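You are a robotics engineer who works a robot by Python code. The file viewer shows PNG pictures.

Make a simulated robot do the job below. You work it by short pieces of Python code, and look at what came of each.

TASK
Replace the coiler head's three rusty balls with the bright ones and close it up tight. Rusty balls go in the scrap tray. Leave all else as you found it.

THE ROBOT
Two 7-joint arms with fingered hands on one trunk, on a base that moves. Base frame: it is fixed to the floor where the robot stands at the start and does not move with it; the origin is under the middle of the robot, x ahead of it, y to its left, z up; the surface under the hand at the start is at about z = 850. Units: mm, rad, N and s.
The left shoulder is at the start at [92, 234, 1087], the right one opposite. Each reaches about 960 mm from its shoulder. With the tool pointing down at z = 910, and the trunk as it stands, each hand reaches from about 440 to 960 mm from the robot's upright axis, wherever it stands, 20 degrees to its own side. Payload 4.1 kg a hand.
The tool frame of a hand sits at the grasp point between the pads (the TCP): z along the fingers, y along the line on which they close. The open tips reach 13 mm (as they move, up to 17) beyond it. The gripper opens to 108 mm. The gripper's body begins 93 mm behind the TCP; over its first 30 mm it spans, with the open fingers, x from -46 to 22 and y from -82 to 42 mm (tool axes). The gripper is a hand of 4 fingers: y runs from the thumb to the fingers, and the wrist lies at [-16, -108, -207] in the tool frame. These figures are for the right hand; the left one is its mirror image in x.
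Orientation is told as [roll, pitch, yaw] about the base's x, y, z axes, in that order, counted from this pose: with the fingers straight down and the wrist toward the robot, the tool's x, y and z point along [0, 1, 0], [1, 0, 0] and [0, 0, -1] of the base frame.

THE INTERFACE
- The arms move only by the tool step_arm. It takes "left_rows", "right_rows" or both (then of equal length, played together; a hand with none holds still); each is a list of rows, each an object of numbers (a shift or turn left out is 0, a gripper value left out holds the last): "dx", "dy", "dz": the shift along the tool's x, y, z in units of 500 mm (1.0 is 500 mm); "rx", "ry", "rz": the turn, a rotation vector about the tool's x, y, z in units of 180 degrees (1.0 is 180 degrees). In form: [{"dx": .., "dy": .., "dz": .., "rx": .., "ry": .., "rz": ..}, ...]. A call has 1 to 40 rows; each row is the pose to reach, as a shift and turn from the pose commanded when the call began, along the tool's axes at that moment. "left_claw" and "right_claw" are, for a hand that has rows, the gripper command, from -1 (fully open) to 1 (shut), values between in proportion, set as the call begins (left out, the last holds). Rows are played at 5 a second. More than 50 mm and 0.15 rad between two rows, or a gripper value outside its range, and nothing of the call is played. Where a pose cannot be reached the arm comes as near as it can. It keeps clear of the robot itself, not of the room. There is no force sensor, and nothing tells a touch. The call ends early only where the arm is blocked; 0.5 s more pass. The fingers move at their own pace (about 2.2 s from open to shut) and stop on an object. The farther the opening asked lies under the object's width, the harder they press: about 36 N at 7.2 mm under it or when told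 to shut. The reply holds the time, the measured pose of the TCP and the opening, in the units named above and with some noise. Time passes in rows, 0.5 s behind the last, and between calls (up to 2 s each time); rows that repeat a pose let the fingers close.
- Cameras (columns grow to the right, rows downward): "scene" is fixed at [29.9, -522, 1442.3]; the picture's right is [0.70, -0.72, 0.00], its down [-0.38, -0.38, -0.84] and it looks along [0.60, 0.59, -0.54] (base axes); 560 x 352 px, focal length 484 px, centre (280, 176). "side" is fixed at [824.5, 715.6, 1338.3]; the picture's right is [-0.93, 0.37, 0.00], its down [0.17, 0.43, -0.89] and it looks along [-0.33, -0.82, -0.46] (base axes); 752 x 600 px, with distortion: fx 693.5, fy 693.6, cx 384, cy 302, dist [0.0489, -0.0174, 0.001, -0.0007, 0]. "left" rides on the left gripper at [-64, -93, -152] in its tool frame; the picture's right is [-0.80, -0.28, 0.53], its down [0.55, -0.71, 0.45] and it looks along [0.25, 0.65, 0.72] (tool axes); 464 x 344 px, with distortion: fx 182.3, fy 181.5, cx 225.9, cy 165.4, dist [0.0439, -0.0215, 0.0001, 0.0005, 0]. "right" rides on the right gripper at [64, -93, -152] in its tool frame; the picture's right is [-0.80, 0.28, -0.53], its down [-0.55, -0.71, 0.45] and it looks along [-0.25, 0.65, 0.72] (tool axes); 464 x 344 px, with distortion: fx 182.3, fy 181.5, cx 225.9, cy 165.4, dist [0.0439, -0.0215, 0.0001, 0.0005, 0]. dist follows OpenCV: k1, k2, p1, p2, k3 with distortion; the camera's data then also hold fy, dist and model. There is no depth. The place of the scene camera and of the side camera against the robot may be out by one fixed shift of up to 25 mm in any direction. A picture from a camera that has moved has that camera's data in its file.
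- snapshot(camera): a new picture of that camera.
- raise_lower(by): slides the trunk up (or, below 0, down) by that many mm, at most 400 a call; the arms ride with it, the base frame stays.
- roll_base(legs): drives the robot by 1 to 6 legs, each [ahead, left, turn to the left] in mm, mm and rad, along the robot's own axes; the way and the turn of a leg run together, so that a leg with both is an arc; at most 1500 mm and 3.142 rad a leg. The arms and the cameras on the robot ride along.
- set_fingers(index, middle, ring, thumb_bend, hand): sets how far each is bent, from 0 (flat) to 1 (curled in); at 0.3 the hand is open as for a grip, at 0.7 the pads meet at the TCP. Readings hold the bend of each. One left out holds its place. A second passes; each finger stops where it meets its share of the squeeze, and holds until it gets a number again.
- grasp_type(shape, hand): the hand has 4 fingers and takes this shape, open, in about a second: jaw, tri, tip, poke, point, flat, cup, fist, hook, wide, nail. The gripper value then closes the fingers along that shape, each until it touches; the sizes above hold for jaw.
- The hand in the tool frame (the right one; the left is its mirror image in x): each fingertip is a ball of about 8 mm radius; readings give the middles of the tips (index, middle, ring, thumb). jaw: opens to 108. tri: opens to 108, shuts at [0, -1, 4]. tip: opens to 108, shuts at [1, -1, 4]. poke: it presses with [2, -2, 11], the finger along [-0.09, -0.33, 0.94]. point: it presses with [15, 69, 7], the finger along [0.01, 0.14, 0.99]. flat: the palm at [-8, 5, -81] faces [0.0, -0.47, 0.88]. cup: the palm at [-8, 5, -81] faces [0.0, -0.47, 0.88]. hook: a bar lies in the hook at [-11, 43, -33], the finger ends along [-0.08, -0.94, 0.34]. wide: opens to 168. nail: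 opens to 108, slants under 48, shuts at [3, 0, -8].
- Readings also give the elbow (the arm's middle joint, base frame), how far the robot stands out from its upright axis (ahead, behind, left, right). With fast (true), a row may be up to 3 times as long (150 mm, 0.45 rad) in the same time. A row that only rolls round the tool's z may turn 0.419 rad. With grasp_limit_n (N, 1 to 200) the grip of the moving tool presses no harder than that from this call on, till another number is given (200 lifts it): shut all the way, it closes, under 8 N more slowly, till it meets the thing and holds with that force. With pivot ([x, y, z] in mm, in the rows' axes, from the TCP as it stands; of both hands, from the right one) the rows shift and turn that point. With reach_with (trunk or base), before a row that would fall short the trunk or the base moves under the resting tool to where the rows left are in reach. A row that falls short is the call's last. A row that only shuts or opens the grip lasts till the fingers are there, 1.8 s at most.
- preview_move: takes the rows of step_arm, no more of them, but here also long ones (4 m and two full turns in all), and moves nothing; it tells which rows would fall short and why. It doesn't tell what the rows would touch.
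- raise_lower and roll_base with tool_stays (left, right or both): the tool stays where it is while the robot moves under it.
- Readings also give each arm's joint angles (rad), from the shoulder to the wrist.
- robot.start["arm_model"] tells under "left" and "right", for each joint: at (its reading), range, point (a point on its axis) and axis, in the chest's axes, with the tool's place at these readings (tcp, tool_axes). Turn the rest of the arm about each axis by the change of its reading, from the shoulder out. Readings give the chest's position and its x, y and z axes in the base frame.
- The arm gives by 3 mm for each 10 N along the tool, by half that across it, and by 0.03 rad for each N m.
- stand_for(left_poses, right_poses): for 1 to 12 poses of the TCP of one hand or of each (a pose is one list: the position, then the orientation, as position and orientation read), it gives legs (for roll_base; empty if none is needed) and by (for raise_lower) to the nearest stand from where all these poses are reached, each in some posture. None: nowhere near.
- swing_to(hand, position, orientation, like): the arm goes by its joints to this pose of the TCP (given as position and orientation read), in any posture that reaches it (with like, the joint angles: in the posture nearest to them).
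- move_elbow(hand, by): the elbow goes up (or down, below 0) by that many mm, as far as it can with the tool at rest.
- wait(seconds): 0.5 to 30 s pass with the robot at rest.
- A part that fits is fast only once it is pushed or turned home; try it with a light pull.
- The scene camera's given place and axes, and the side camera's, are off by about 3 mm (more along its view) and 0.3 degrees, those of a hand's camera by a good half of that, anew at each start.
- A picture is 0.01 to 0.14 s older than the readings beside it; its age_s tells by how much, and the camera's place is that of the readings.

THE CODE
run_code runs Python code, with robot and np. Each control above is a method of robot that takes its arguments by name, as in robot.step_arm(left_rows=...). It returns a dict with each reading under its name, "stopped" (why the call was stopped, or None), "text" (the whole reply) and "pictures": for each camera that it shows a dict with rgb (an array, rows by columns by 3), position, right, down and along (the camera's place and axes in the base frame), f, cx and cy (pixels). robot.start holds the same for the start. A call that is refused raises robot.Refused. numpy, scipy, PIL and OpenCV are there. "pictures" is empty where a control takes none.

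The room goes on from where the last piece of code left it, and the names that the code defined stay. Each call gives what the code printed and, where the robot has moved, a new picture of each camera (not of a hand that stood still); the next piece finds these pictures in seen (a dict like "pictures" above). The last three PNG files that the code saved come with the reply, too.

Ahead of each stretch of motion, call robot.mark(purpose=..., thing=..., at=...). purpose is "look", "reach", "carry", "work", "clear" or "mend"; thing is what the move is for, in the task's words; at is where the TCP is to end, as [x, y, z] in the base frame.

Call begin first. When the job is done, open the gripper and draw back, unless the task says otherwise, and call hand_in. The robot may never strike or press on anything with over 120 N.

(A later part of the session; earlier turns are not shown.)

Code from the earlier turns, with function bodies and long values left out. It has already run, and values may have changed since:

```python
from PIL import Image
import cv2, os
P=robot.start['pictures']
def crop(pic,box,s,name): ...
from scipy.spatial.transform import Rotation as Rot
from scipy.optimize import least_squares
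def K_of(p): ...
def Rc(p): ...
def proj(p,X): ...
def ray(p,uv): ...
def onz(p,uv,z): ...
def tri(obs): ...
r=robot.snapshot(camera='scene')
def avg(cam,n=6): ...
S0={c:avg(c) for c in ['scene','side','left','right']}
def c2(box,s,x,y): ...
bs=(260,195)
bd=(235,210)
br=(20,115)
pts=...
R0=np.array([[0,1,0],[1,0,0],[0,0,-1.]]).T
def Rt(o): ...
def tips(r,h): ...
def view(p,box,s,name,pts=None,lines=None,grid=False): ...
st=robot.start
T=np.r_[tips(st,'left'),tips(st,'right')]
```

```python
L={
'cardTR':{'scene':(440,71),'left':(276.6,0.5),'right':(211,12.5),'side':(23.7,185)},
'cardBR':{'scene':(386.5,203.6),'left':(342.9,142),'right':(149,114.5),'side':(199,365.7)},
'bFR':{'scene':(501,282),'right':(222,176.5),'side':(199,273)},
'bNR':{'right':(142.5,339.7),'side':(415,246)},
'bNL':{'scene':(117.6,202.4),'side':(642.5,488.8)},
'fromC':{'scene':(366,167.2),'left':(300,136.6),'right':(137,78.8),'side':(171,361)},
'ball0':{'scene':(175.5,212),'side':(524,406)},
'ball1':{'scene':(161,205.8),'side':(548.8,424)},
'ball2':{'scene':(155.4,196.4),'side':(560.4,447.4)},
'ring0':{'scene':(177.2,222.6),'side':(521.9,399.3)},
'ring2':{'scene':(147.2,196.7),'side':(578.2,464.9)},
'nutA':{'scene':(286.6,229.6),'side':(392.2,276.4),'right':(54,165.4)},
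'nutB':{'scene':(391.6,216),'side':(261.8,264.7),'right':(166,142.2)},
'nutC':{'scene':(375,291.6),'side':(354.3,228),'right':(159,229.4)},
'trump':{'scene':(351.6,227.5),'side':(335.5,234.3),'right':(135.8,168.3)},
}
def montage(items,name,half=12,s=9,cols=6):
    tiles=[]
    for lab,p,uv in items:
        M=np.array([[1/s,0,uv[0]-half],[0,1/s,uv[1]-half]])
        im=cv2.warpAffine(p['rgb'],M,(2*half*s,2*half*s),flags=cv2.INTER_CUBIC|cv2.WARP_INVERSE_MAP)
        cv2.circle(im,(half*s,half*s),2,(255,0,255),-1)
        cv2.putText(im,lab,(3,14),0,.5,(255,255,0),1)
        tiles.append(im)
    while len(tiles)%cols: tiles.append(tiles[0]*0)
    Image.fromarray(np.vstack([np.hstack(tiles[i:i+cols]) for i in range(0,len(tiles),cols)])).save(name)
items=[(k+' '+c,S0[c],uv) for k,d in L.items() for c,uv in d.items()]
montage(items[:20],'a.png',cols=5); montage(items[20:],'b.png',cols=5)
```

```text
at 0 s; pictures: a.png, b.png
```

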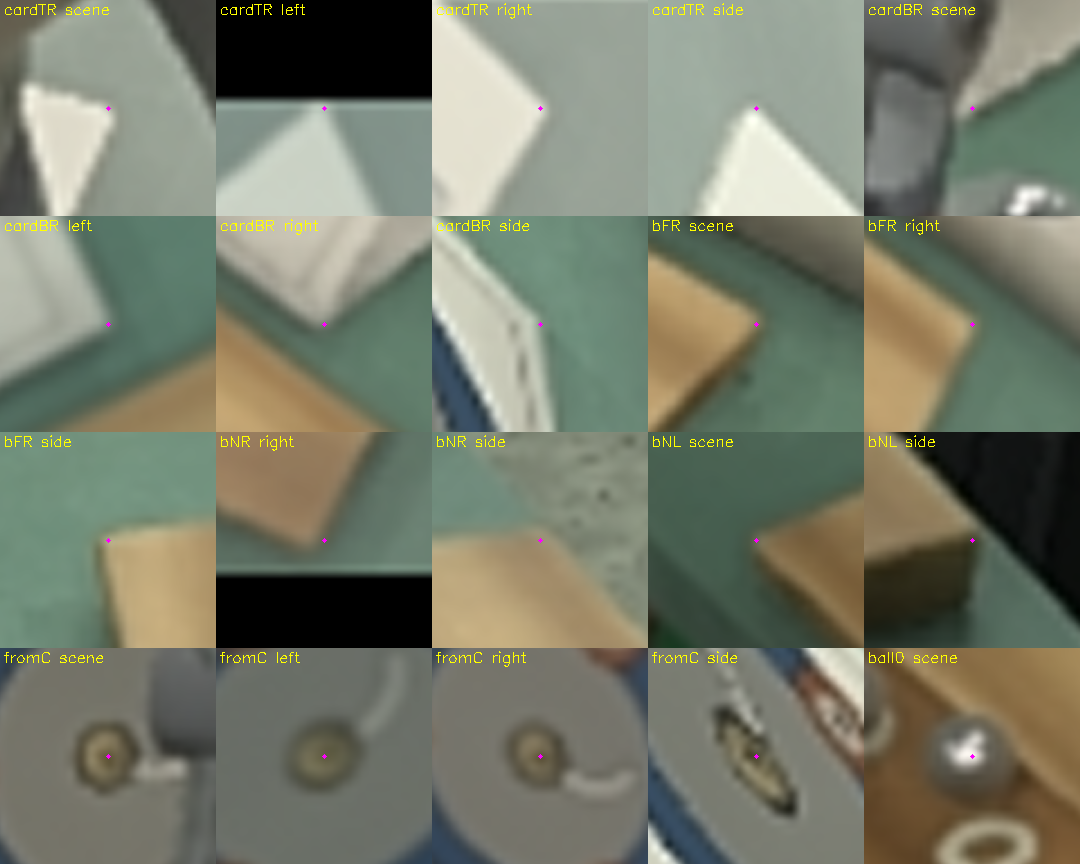

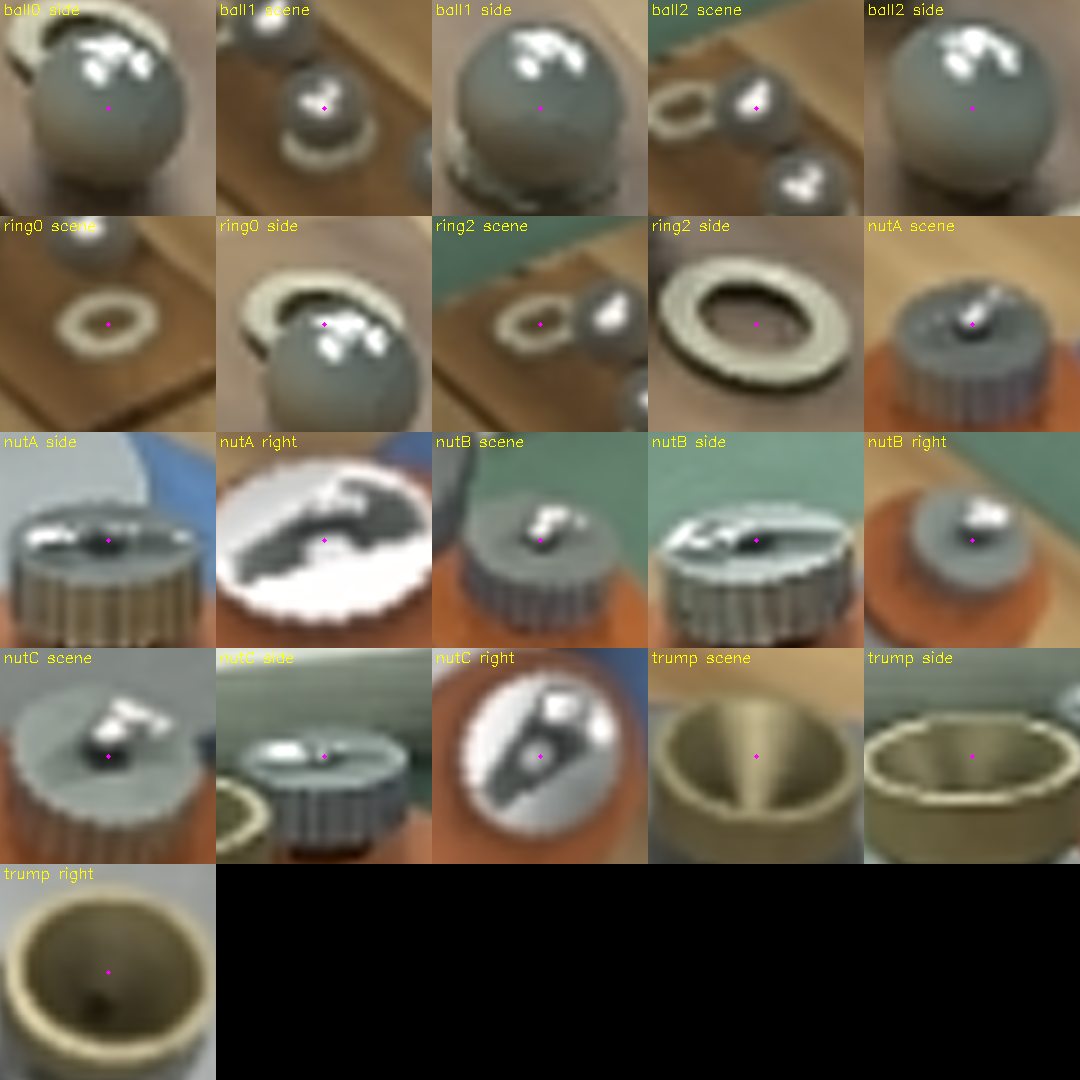

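```python
L['cardTR']={'scene':(440.7,71.3),'left':(276.4,0.0),'right':(211.8,12.6),'side':(23.4,184.6)}
L['cardBR']={'left':(343.3,142),'right':(148.6,115),'side':(198.8,365.7)}
L['bFR']={'scene':(501.7,281.8),'right':(222.3,176.4),'side':(198.3,272.5)}
L['bNR']={'right':(141.5,341),'side':(414.5,245)}
L['bNL']={'scene':(117.3,203),'side':(642.7,488.3)}
L['fromC']={'scene':(365.7,167.2),'left':(299.9,136.5),'right':(136.5,78.7),'side':(170.9,361.4)}
L['ball0']={'scene':(175.3,211.8),'side':(524,406.1)}
L['ball1']={'scene':(161.1,205.5),'side':(548.8,424)}
fix={'lth':(T[3],{'scene':c2((220,40),5,97,280),'side':c2((240,20),5,790,990)}),
'lring':(T[2],{'scene':c2((220,40),5,293,170),'side':c2((240,20),5,218,1103)}),
'ri':(T[4],{'scene':c2((220,40),5,998,640)}),'rm':(T[5],{'scene':c2((220,40),5,1067,665)}),'rr':(T[6],{'scene':c2((220,40),5,1135,680)}),'rt':(T[7],{'scene':c2((220,40),5,780,865)})}
cams=['scene','side','left','right']
def adj(p,dp,dr):
    q=dict(p); R=Rc(p); Rn=(Rot.from_rotvec(dr).as_matrix()@R)
    q['right'],q['down'],q['along']=Rn; q['position']=p['position']+dp; return q
keys=list(L)
X0=np.array([tri([(S0[c],uv) for c,uv in L[k].items()])[0] for k in keys])
def unpack(x):
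    sh=x[:3]; C={}
    for i,c in enumerate(cams):
        C[c]=adj(S0[c],x[3+6*i:6+6*i]+(sh if i<2 else 0),x[6+6*i:9+6*i])
    return C,x[27:].reshape(-1,3)
def res(x):
    C,X=unpack(x); r=list(x[:3]/20)
    for i,c in enumerate(cams):
        r+=list(x[3+6*i:6+6*i]/(2.5 if i<2 else 1.3)); r+=list(x[6+6*i:9+6*i]/(0.004 if i<2 else 0.004))
    for k,Xk in zip(keys,X):
        for c,uv in L[k].items(): r+=list((proj(C[c],Xk)[0]-uv)/0.35)
    for k,(Xk,d) in fix.items():
        for c,uv in d.items(): r+=list((proj(C[c],Xk)[0]-uv)/1.2)
    return np.array(r)
sol=least_squares(res,np.r_[np.zeros(27),X0.ravel()],x_scale='jac')
np.set_printoptions(precision=2,suppress=True,linewidth=160)
print(sol.cost,sol.x[:3]); print(sol.x[3:27].reshape(4,6)*[1,1,1,57.3,57.3,57.3])
C,X=unpack(sol.x)
for k,Xk in zip(keys,X): print(k,Xk,[(c,proj(C[c],Xk)[0]-uv) for c,uv in L[k].items()])
for k,(Xk,d) in fix.items(): print(k,[(c,proj(C[c],Xk)[0]-uv) for c,uv in d.items()])
CAL={c:(C[c]['position']-S0[c]['position'],sol.x[6+6*i:9+6*i]) for i,c in enumerate(cams)}
W=dict(zip(keys,X))
```

```text
15.527068003132323 [ 1.19 12.36 14.76]
[[ 1.22  1.62  0.24 -0.04  0.32 -0.07]
 [-1.2  -1.42 -0.01  0.19  0.07 -0.11]
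 [-0.13  0.11  0.18  0.04 -0.06  0.14]
 [-0.9  -0.61  2.52 -0.06 -0.05  0.16]]
cardTR [ 912.54  -88.44 1116.17] [('scene', array([0.2 , 0.12])), ('left', array([-0.13, -0.01])), ('right', array([ 0.11, -0.19])), ('side', array([0.1 , 0.08]))]
cardBR [763.87 -79.28 855.25] [('left', array([ 0.06, -0.04])), ('right', array([-0.51,  0.26])), ('side', array([-0.22, -0.11]))]
bFR [ 721.97 -355.45  861.93] [('scene', array([-0.24, -0.11])), ('right', array([0.35, 0.46])), ('side', array([-0.16,  0.05]))]
bNR [ 340.64 -330.85  859.99] [('right', array([ 0.11, -0.07])), ('side', array([0.19, 0.01]))]
bNL [384.17 325.72 859.76] [('scene', array([0.03, 0.  ])), ('side', array([ 0.02, -0.  ]))]
fromC [799.16 -11.03 910.62] [('scene', array([-0.07, -0.18])), ('left', array([0.09, 0.06])), ('right', array([0.18, 0.02])), ('side', array([0.02, 0.06]))]
ball0 [437.15 186.76 880.41] [('scene', array([-0.13,  0.01])), ('side', array([-0.07, -0.  ]))]
ball1 [429.67 225.02 880.48] [('scene', array([ 0., -0.])), ('side', array([ 0., -0.]))]
ball2 [440.23 262.04 879.75] [('scene', array([0., 0.])), ('side', array([ 0., -0.]))]
ring0 [425.2  164.7  871.92] [('scene', array([-0.,  0.])), ('side', array([-0., -0.]))]
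ring2 [432.99 284.17 871.86] [('scene', array([-0.04, -0.  ])), ('side', array([-0.02,  0.  ]))]
nutA [495.17 -66.   942.5 ] [('scene', array([0.23, 0.41])), ('side', array([-0.27, -0.16])), ('right', array([-0.39, -0.17]))]
nutB [ 651.43 -170.78  942.39] [('scene', array([0.08, 0.07])), ('side', array([0.07, 0.01])), ('right', array([-0.  , -0.16]))]
nutC [ 482.4  -254.01  942.18] [('scene', array([-0.24, -0.04])), ('side', array([0.04, 0.09])), ('right', array([0.34, 0.01]))]
trump [ 542.9  -163.05  974.87] [('scene', array([ 0.03, -0.16])), ('side', array([0.12, 0.11])), ('right', array([0.1 , 0.07]))]
lth [('scene', array([-0.08, -0.01])), ('side', array([ 1.31, -1.34]))]
lring [('scene', array([-0.22,  0.76])), ('side', array([ 0.61, -0.01]))]
ri [('scene', array([ 0.48, -0.13]))]
rm [('scene', array([ 0.46, -0.2 ]))]
rr [('scene', array([ 0.28, -0.69]))]
rt [('scene', array([ 0.51, -0.81]))]
at 0 s; pictures: none, as the robot has not moved
```

```python
def cal(p,c):
    if c in('scene','side'): return adj(p,*CAL[c])
    return adj(p,np.zeros(3),CAL[c][1])
def circ(c,r,z,n=60):
    a=np.linspace(0,2*np.pi,n,endpoint=False); return np.c_[c[0]+r*np.cos(a),c[1]+r*np.sin(a),np.full(n,z)]
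ctr=(W['nutA']+W['nutB']+W['nutC'])/3; print(ctr,[ (np.linalg.norm((W[k]-ctr)[:2]),np.degrees(np.arctan2(*(W[k]-ctr)[1::-1]))) for k in['nutA','nutB','nutC']])
def model(par):
    Ls=[]
    for k in['nutA','nutB','nutC']:
        c=W[k]
        Ls+=[circ(c,13,942.3,24),circ(c,13,931,24),circ(c,22,927,36),circ(c,22,921,36),circ(c,10,896,20)]
    Ls+=[circ(ctr,88,918,120),circ(ctr,88,912,120),circ(ctr,125,896,160),circ(ctr,20,918,30),circ(ctr,20,954,30),circ(ctr,18,975,30)]
    return Ls
Ls=model(None)
view(C['scene'],(260,195,440,345),7,'a.png',lines=Ls)
view(C['side'],(235,210,435,350),7,'b.png',lines=Ls)
view(C['right'],(20,115,200,270),6,'c.png',lines=Ls)
```

```text
[ 543.   -163.6   942.36] [(np.float64(108.68878660138198), np.float64(116.10995087914074)), (np.float64(108.66950859841111), np.float64(-3.789567664116118)), (np.float64(108.84416643214325), np.float64(-123.83102443828516))]
at 0 s; pictures: a.png, b.png, c.png
```

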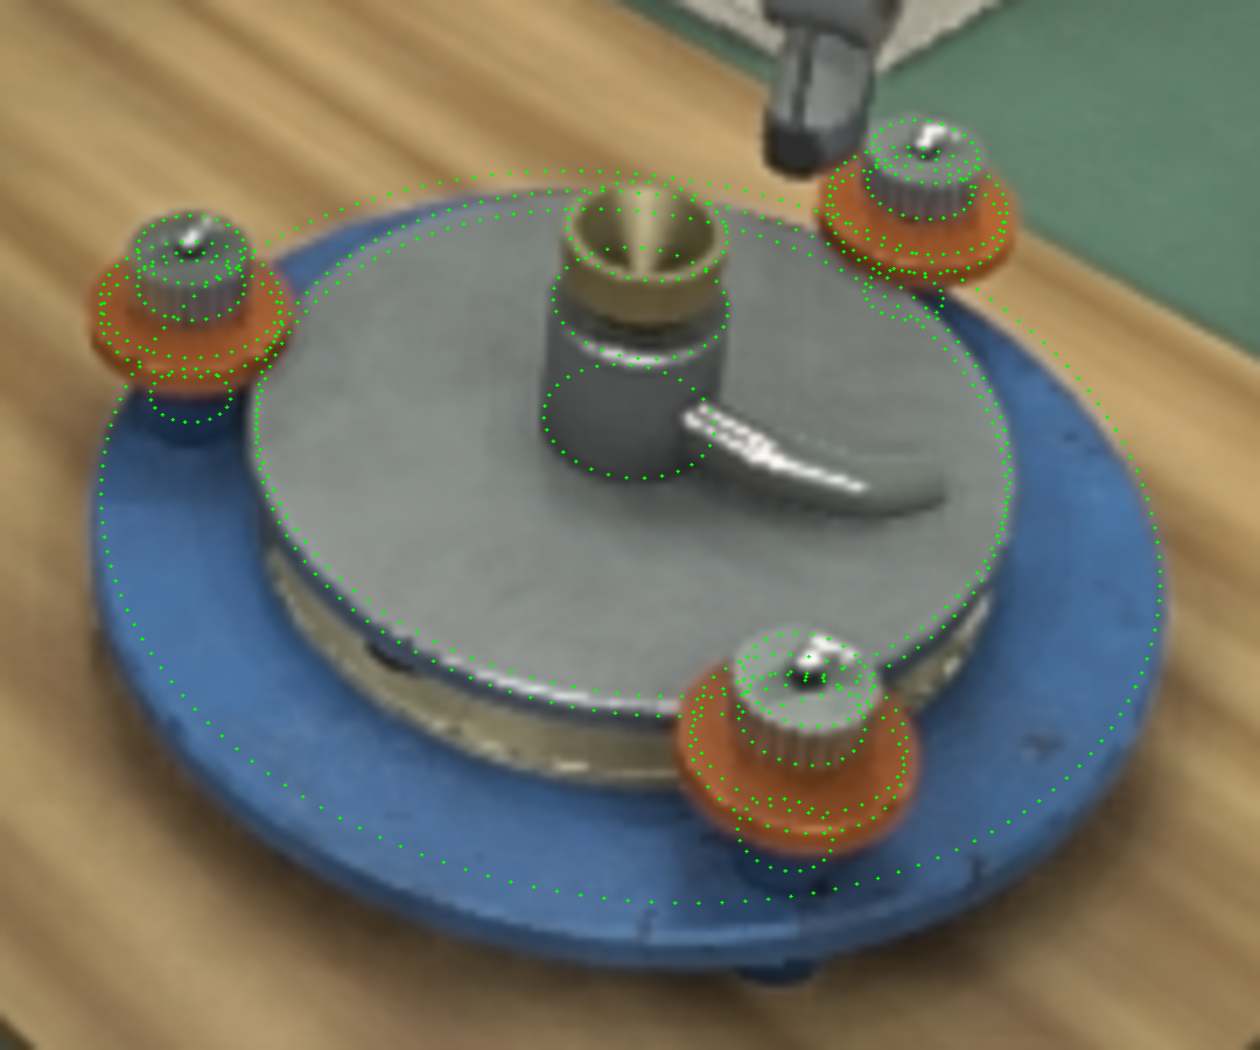

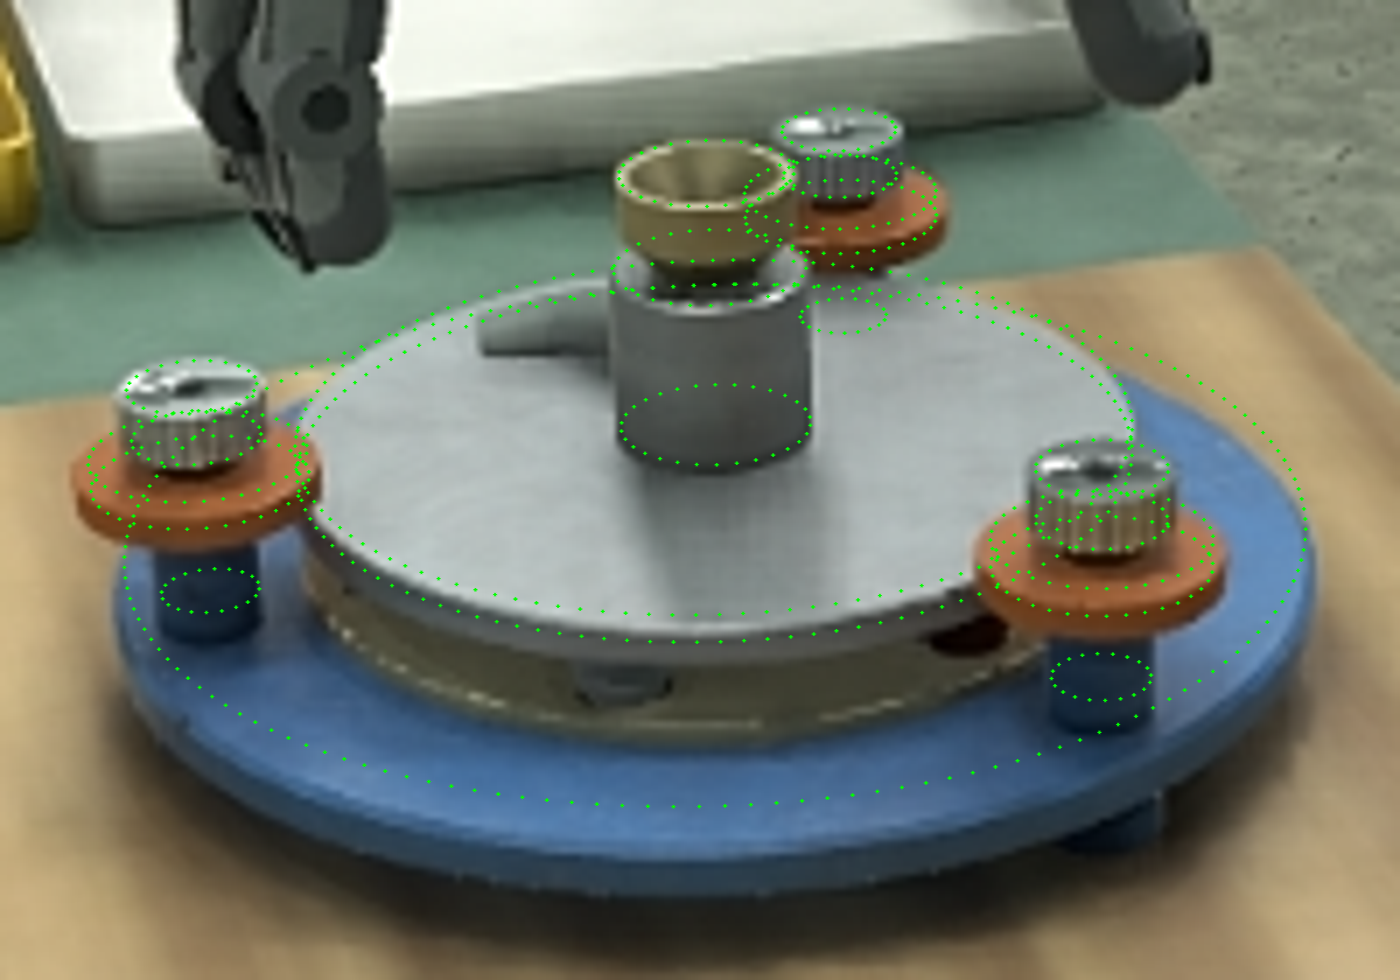

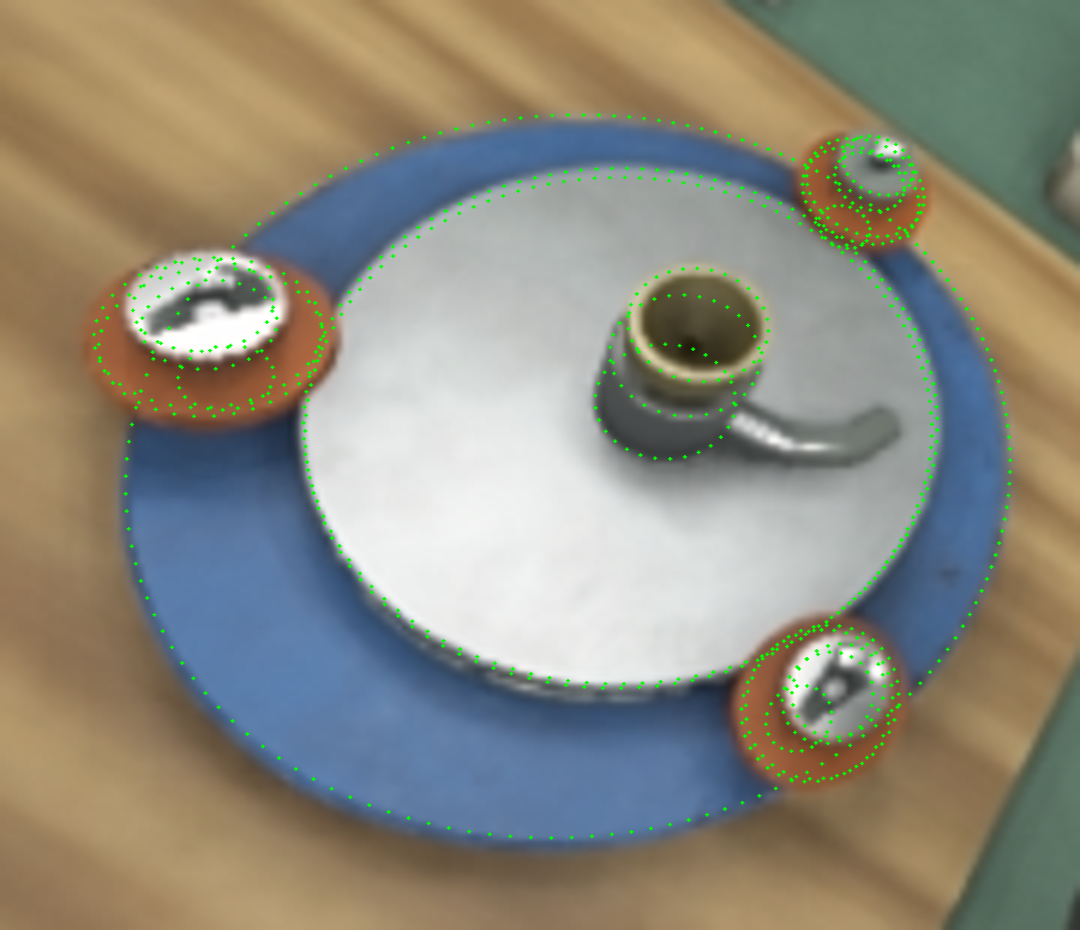

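```python
# card plane
TL=None
TR,BR=W['cardTR'],W['cardBR']
up=(TR-BR); Hc=np.linalg.norm(up); up/=Hc
n=np.cross(up,W['fromC']-BR); n/=np.linalg.norm(n)
lf=np.array([np.sin(np.radians(3.8)),np.cos(np.radians(3.8)),0]); print(Hc,n,lf@up,lf@n)
def rect(p,s=3.2,w=440):
    a,b=np.meshgrid(np.arange(0,w,1/s),np.arange(0,Hc,1/s))
    Xp=TR+(w-a)[...,None]*lf-b[...,None]*up
    uv=proj(p,Xp.reshape(-1,3)).reshape(a.shape+(2,)).astype(np.float32)
    return cv2.remap(p['rgb'],uv[...,0],uv[...,1],cv2.INTER_CUBIC)
Image.fromarray(rect(C['side'])).save('a.png')
Image.fromarray(rect(C['right'])).save('b.png')
Image.fromarray(rect(C['scene'])).save('c.png')
```

```text
300.45117661631906 [-0.87  0.05  0.5 ] 0.002378302877747742 -0.011303459727783752
at 0 s; pictures: a.png, b.png, c.png
```

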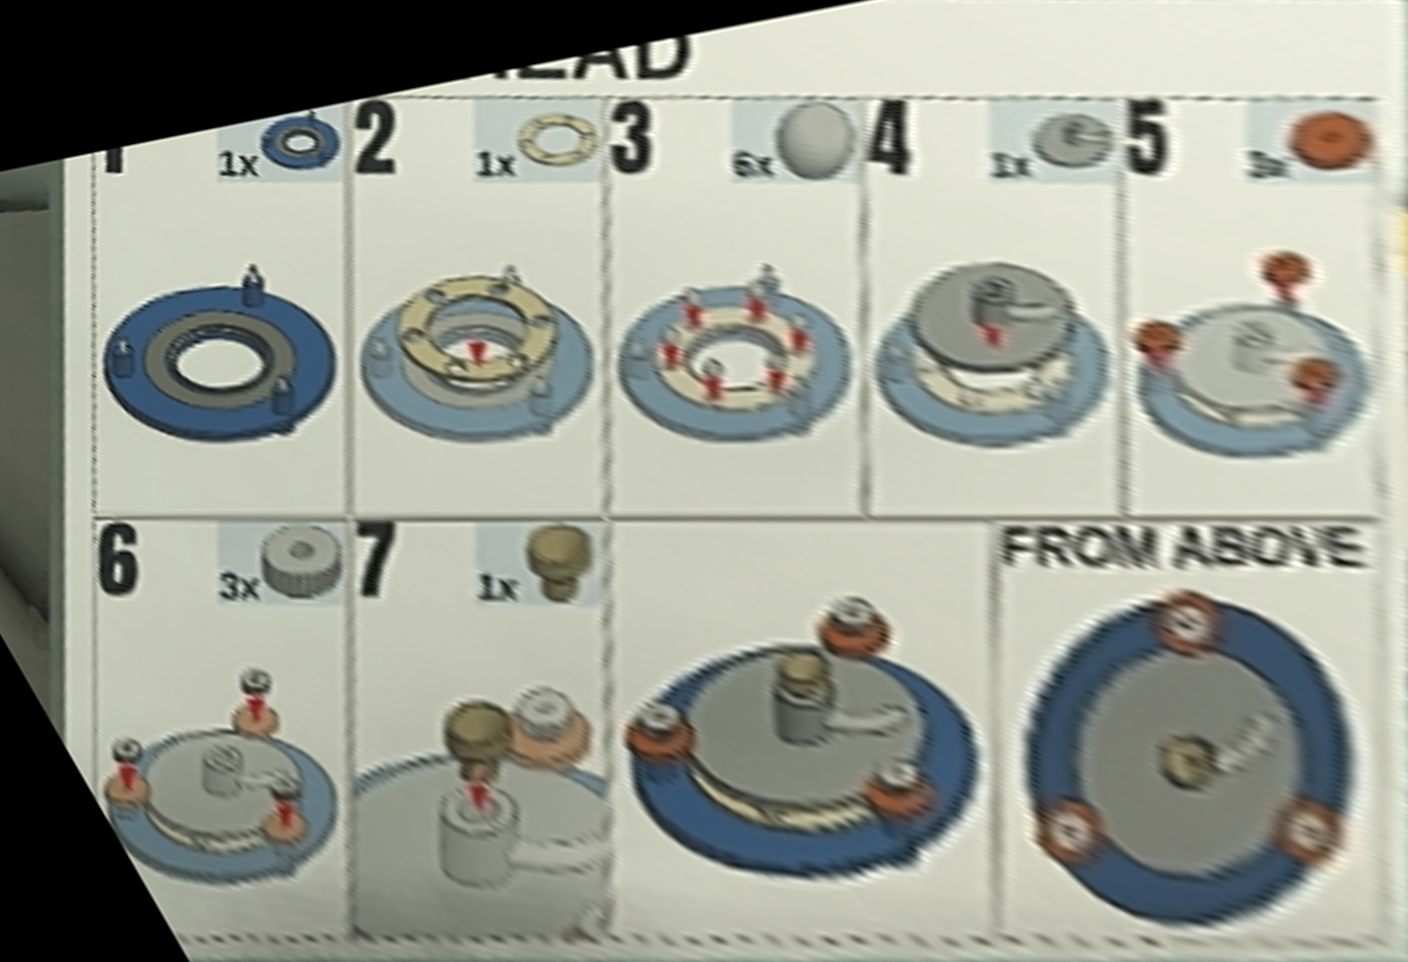

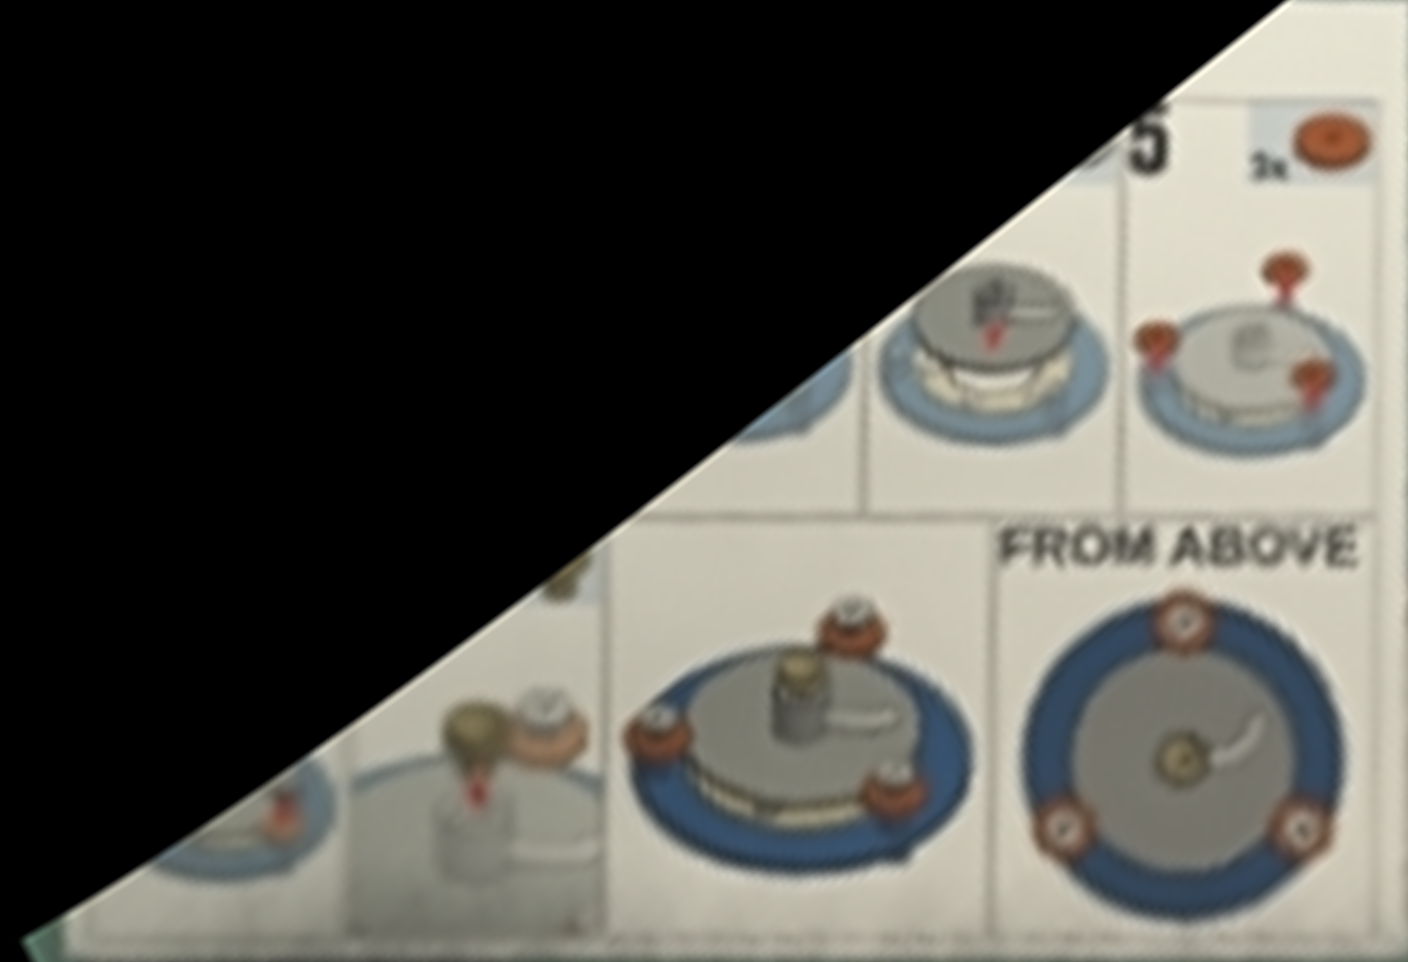

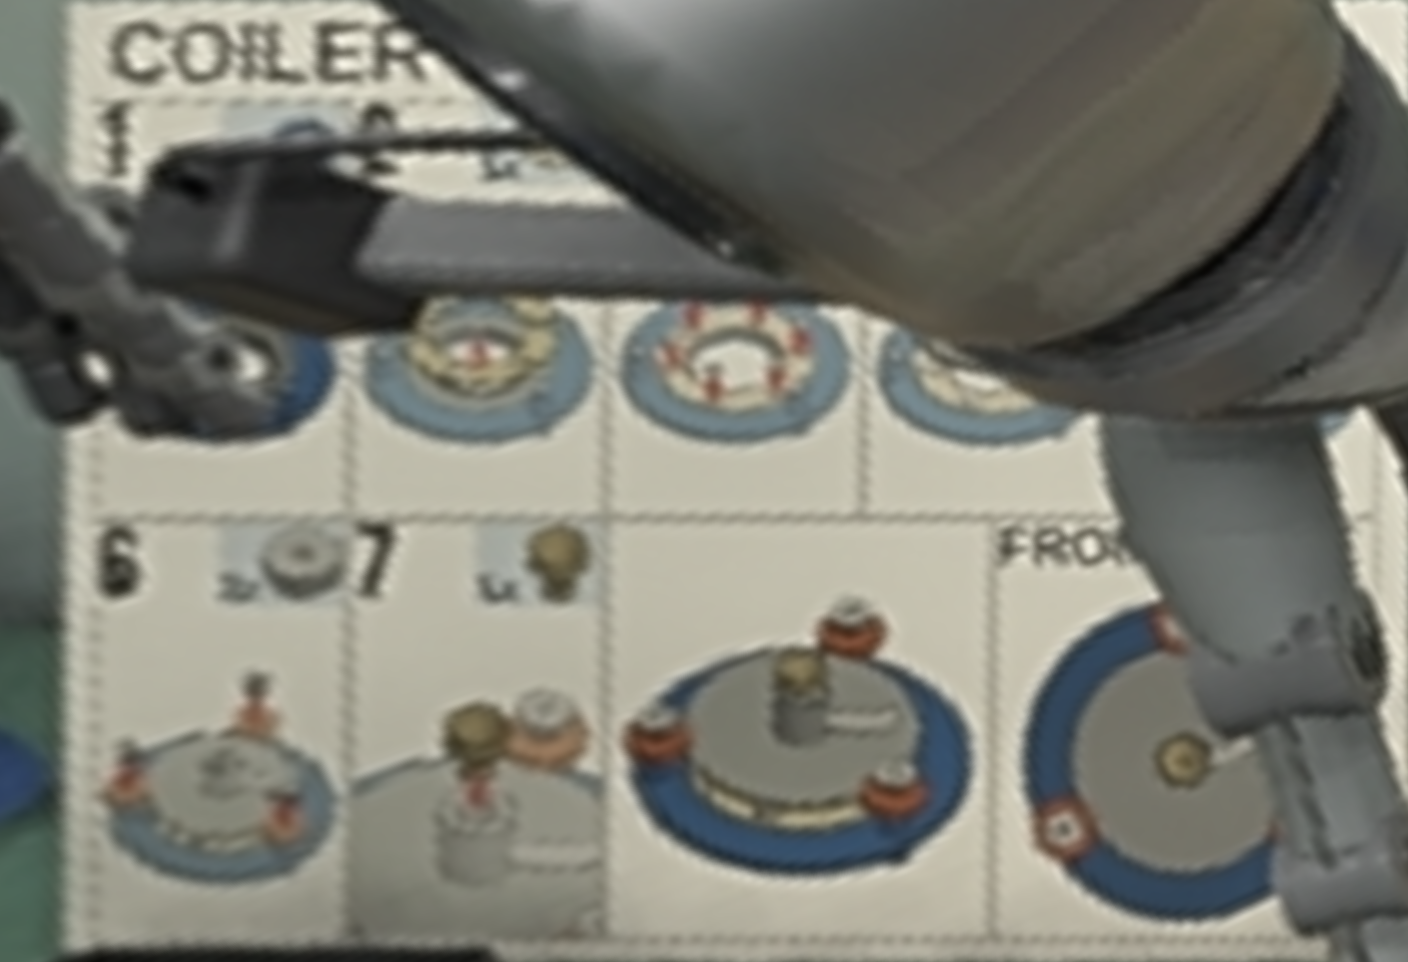

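```python
AM=robot.start['arm_model']
def fk(h,q):
    m=AM[h]; R=np.eye(3); t=np.zeros(3); pts=[]
    for i in range(7):
        a=np.array(m['axis'][i]); a=a/np.linalg.norm(a); p=np.array(m['point'][i])
        pts.append(R@p+t)
        Ri=Rot.from_rotvec(a*(q[i]-m['at'][i])).as_matrix()
        t=R@(p-Ri@p)+t; R=R@Ri
    return R@np.array(m['tcp'])+t, R@np.array(m['tool_axes']).T, np.array(pts)
print(fk('right',AM['right']['at']))
def rows_for(p0,Rm0,poses):
    out=[]
    for p,Rm in poses:
        d=Rm0.T@(np.array(p)-p0)/500; rv=Rot.from_matrix(Rm0.T@Rm).as_rotvec()/np.pi
        out.append(dict(dx=d[0],dy=d[1],dz=d[2],rx=rv[0],ry=rv[1],rz=rv[2]))
    return [{k:float(v) for k,v in r.items()} for r in out]
def Ry(yaw): return Rt([0,0,yaw])
for h,k in [('right','nutC'),('right','nutB'),('right','nutA'),('left','nutA'),('left','nutB')]:
    p0=np.array(st[h+'_position']); Rm0=Rt(st[h+'_orientation'])
    tgt=np.r_[W[k][:2],942]
    for sg in (1,-1):
        poses=[(tgt,Ry(0))]+[(tgt,Ry(sg*np.radians(a))) for a in range(15,180,15)]
        r=robot.preview_move(**{h+'_rows':rows_for(p0,Rm0,poses)})
        print(h,k,sg,r['text'][:700]);print()
```

```text
(array([ 470.9, -267.6,   68.2]), array([[-0.  ,  1.  ,  0.01],
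       [ 1.  ,  0.  , -0.  ],
       [-0.  ,  0.01, -1.  ]]), array([[  65.7, -164.8,    0.7],
       [  86.7, -233.6,   16.5],
       [ 141.4, -333.2,   33.1],
       [ 286.2, -552.4,   94.8],
       [ 337.5, -492.3,  171.7],
       [ 361.3, -283.7,  274.4],
       [ 394.7, -283.7,  230.7]]))
right nutC 1 right hand would fall short: row 4, 5, 6, 7, 8, 9, 10, 11, 12 (row 4: joint 7 at its end (1 is at the shoulder); short by 1.0 mm and 0.07 rad; another posture of the arm reaches the last pose; with reach_with the robot looks for a place from which the rows are in reach)
right fingertips at the last pose, as now bent (base frame): [[419.0, -246.0, 939.0], [423.0, -227.0, 939.0], [427.0, -210.0, 943.0], [541.0, -262.0, 941.0]]

right nutC -1 every row is in reach
right fingertips at the last pose, as now bent (base frame): [[423.0, -278.0, 939.0], [417.0, -260.0, 939.0], [413.0, -242.0, 943.0], [537.0, -231.0, 941.0]]

right nutB 1 right hand would fall short: row 4, 5, 6, 7, 8, 9, 10, 11, 12 (row 4: joint 7 at its end (1 is at the shoulder); short by 1.0 mm and 0.122 rad; another posture of the arm reaches the last pose; with reach_with the robot looks for a place from which the rows are in reach)
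right fingertips at the last pose, as now bent (base frame): [[588.0, -163.0, 939.0], [592.0, -144.0, 939.0], [596.0, -127.0, 943.0], [710.0, -179.0, 941.0]]

right nutB -1 every row is in reach
right fingertips at the last pose, as now bent (base frame): [[592.0, -195.0, 939.0], [587.0, -176.0, 939.0], [582.0, -159.0, 943.0], [706.0, -148.0, 941.0]]

right nutA 1 right hand would fall short: row 6, 7, 8, 9, 10, 11, 12 (row 6: joint 7 at its end (1 is at the shoulder); short by 1.0 mm and 0.209 rad; another posture of the arm reaches the last pose; with reach_with the robot looks for a place from which the rows are in reach)
right fingertips at the last pose, as now bent (base frame): [[432.0, -58.0, 939.0], [436.0, -39.0, 939.0], [440.0, -22.0, 943.0], [554.0, -74.0, 941.0]]

right nutA -1 every row is in reach
right fingertips at the last pose, as now bent (base frame): [[436.0, -90.0, 939.0], [430.0, -72.0, 939.0], [426.0, -54.0, 943.0], [550.0, -43.0, 941.0]]

left nutA 1 left hand would fall short: row 8, 9, 10, 11, 12 (row 8: the arm would meet the robot's body; short by 0.0 mm and 0.279 rad; another posture of the arm reaches the last pose; with reach_with the robot looks for a place from which the rows are in reach)
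left fingertips at the last pose, as now bent (base frame): [[439.0, -42.0, 938.0], [433.0, -60.0, 938.0], [428.0, -77.0, 942.0], [552.0, -88.0, 941.0]]

left nutA -1 every row is in reach
left fingertips at the last pose, as now bent (base frame): [[434.0, -73.0, 938.0], [438.0, -92.0, 938.0], [443.0, -109.0, 942.0], [556.0, -57.0, 941.0]]

left nutB 1 left hand would fall short: row 4, 5, 6, 7, 8, 9, 10, 11, 12 (row 4: the arm would meet the other arm; short by 0.0 mm and 0.279 rad; no clear posture reaches the last pose from here; it does with the base 141.0 mm ahead and -141.0 to the left; with reach_with the robot looks for a place from which the rows are in reach)
left fingertips at the last pose, as now bent (base frame): [[595.0, -146.0, 939.0], [589.0, -164.0, 939.0], [585.0, -182.0, 943.0], [709.0, -193.0, 941.0]]

left nutB -1 left hand would fall short: row 11, 12 (row 11: the arm is stretched; short by 1.0 mm and 0.297 rad; no clear posture reaches the last pose from here; it does with the base 200.0 mm ahead and 0.0 to the left; it does with the tool turned by [-0.262, -0.454, 0.0] rad about the base axes; with reach_with the robot looks for a place from which the rows are in reach)
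left fingertips at the last pose, as now bent (base frame): [[591.0, -178.0, 939.0], [594.0, -196.0, 939.0], [599.0, -214.0, 943.0], [712.0, -161.0, 941.0]]
at 0 s; pictures: scene, side
```

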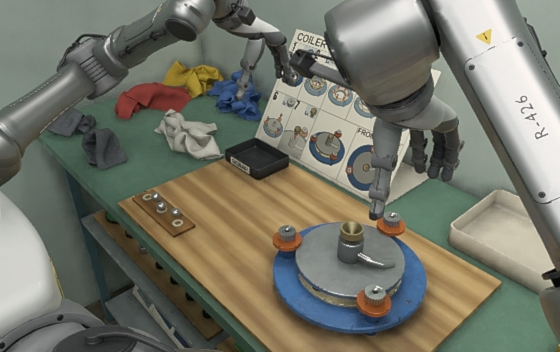

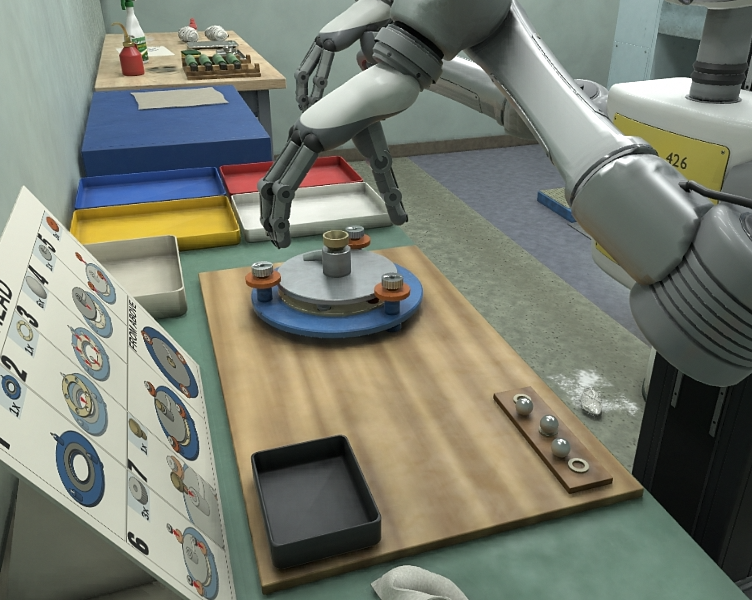

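```python
print({k:v for k,v in r.items() if k!='pictures'})
chp=np.array(st['chest position']); chR=np.array(st['chest axes']).T
def ik(h,q0,p,Rm,chp=chp,chR=chR,it=30):
    q=np.array(q0,float); rg=np.array(AM[h]['range'])
    pc=chR.T@(np.array(p)-chp); Rcn=chR.T@Rm
    for _ in range(it):
        t,Rr,_p=fk(h,q)
        e=np.r_[(pc-t)/200,Rot.from_matrix(Rcn@Rr.T).as_rotvec()]
        if np.linalg.norm(e)<1e-4: break
        J=np.zeros((6,7))
        for i in range(7):
            dq=q.copy(); dq[i]+=1e-4; t2,R2,_p=fk(h,dq)
            J[:,i]=np.r_[(t2-t)/200,Rot.from_matrix(R2@Rr.T).as_rotvec()]/1e-4
        q=np.clip(q+np.clip(J.T@np.linalg.solve(J@J.T+1e-4*np.eye(6),e),-.3,.3),rg[:,0],rg[:,1])
    t,Rr,pts=fk(h,q)
    return q,np.linalg.norm(e),pts@chR.T+chp
for k in['nutC','nutB','nutA']:
    q=st['right_joint angles']; tgt=np.r_[W[k][:2],942]
    for a in range(0,-280,-20):
        q,e,pts=ik('right',q,tgt,Ry(np.radians(a)))
        if a%40==0: print(k,a,q,round(e,3),'elbow',pts[3].round(),'wrist',pts[5].round())
    p0=np.array(st['right_position']); Rm0=Rt(st['right_orientation'])
    poses=[(tgt,Ry(-np.radians(a))) for a in range(0,330,15)]
    print(robot.preview_move(right_rows=rows_for(p0,Rm0,poses))['text'][:300])
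```

```text
{'stopped': None, 'text': 'left hand would fall short: row 11, 12 (row 11: the arm is stretched; short by 1.0 mm and 0.297 rad; no clear posture reaches the last pose from here; it does with the base 200.0 mm ahead and 0.0 to the left; it does with the tool turned by [-0.262, -0.454, 0.0] rad about the base axes; with reach_with the robot looks for a place from which the rows are in reach)\nleft fingertips at the last pose, as now bent (base frame): [[591.0, -178.0, 939.0], [594.0, -196.0, 939.0], [599.0, -214.0, 943.0], [712.0, -161.0, 941.0]]', 'left hand would fall short': 'row 11, 12 (row 11: the arm is stretched; short by 1.0 mm and 0.297 rad; no clear posture reaches the last pose from here; it does with the base 200.0 mm ahead and 0.0 to the left; it does with the tool turned by [-0.262, -0.454, 0.0] rad about the base axes; with reach_with the robot looks for a place from which the rows are in reach)', 'left fingertips at the last pose, as now bent (base frame)': [[591.0, -178.0, 939.0], [594.0, -196.0, 939.0], [599.0, -214.0, 943.0], [712.0, -161.0, 941.0]]}
nutC 0 [ 0.93  1.35 -0.5   2.29 -1.92  1.58 -2.07] 0.0 elbow [ 267. -577. 1079.] wrist [ 374. -270. 1149.]
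nutC -40 [ 1.29  1.21 -0.87  2.26 -1.95  2.01 -1.28] 0.001 elbow [ 341. -524. 1118.] wrist [ 389. -197. 1149.]
nutC -80 [ 1.69  1.12 -1.44  2.05 -1.63  2.01 -0.55] 0.0 elbow [ 373. -469. 1203.] wrist [ 448. -150. 1149.]
nutC -120 [ 1.73  1.06 -1.6   1.81 -1.29  2.01 -0.01] 0.0 elbow [ 386. -449. 1209.] wrist [ 522. -152. 1149.]
nutC -160 [ 1.68  1.1  -1.64  1.65 -0.99  1.93  0.5 ] 0.0 elbow [ 380. -465. 1193.] wrist [ 579. -202. 1149.]
nutC -200 [ 1.63  1.22 -1.66  1.64 -0.76  1.68  0.99] 0.0 elbow [ 348. -503. 1187.] wrist [ 590. -276. 1149.]
nutC -240 [ 1.61  1.41 -1.69  1.76 -0.66  1.31  1.47] 0.0 elbow [ 291. -546. 1190.] wrist [ 551. -340. 1149.]
right hand would fall short: row 13, 14, 15, 16, 17, 18, 19, 20, 21, 22 (row 13: joint 7 at its end (1 is at the shoulder); short by 0.0 mm and 2.443 rad; another posture of the arm reaches the last pose; with reach_with the robot looks for a place from which the rows are in reach)
right fingertips 
nutB 0 [ 1.21  0.96 -0.76  1.76 -2.12  1.56 -2.23] 0.0 elbow [ 393. -471. 1062.] wrist [ 543. -187. 1149.]
nutB -40 [ 1.32  0.81 -0.82  1.69 -2.3   2.01 -1.61] 0.0 elbow [ 432. -412. 1070.] wrist [ 558. -114. 1149.]
nutB -80 [ 1.67  0.75 -1.39  1.37 -1.84  2.01 -0.9 ] 0.001 elbow [ 448. -352. 1173.] wrist [ 617.  -67. 1149.]
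nutB -120 [ 1.81  0.62 -1.76  1.01 -1.34  2.01 -0.43] 0.004 elbow [ 455. -295. 1202.] wrist [ 691.  -69. 1149.]
nutB -160 [ 1.82  0.57 -2.02  0.77 -0.83  2.01  0.04] 0.013 elbow [ 459. -281. 1193.] wrist [ 748. -119. 1149.]
nutB -200 [ 1.75  0.69 -1.97  0.8  -0.54  1.86  0.68] 0.0 elbow [ 454. -328. 1177.] wrist [ 759. -193. 1149.]
nutB -240 [ 1.74  0.9  -1.94  1.1  -0.39  1.42  1.28] 0.0 elbow [ 421. -403. 1193.] wrist [ 720. -256. 1149.]
right hand would fall short: row 13, 14, 15, 16, 17, 18, 19, 20, 21, 22 (row 13: joint 7 at its end (1 is at the shoulder); short by 0.0 mm and 2.496 rad; another posture of the arm reaches the last pose; with reach_with the robot looks for a place from which the rows are in reach)
right fingertips 
nutA 0 [ 1.35  0.79 -0.85  2.18 -2.08  1.88 -1.7 ] 0.0 elbow [ 436. -404. 1079.] wrist [ 387.  -82. 1149.]
nutA -40 [ 1.67  0.7  -1.23  2.   -1.84  2.01 -0.91] 0.0 elbow [ 453. -336. 1172.] wrist [ 402.   -9. 1149.]
nutA -80 [ 1.82  0.61 -1.49  1.73 -1.47  2.01 -0.33] 0.0 elbow [ 453. -288. 1211.] wrist [ 460.   38. 1149.]
nutA -120 [ 1.8   0.59 -1.57  1.52 -1.14  2.    0.19] 0.0 elbow [ 457. -284. 1198.] wrist [ 535.   36. 1149.]
nutA -160 [ 1.73  0.66 -1.59  1.43 -0.86  1.86  0.73] 0.0 elbow [ 456. -317. 1180.] wrist [ 591.  -14. 1149.]
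nutA -200 [ 1.68  0.82 -1.59  1.52 -0.69  1.54  1.25] 0.0 elbow [ 438. -377. 1175.] wrist [ 602.  -88. 1149.]
nutA -240 [ 1.68  1.02 -1.63  1.73 -0.68  1.08  1.79] 0.0 elbow [ 400. -440. 1188.] wrist [ 563. -152. 1149.]
right hand would fall short: row 13, 14, 15, 16, 17, 18, 19, 20, 21 (row 13: joint 7 at its end (1 is at the shoulder); short by 0.0 mm and 2.042 rad; another posture of the arm reaches the last pose; with reach_with the robot looks for a place from which the rows are in reach)
right fingertips at t
at 0 s; pictures: scene, side
```

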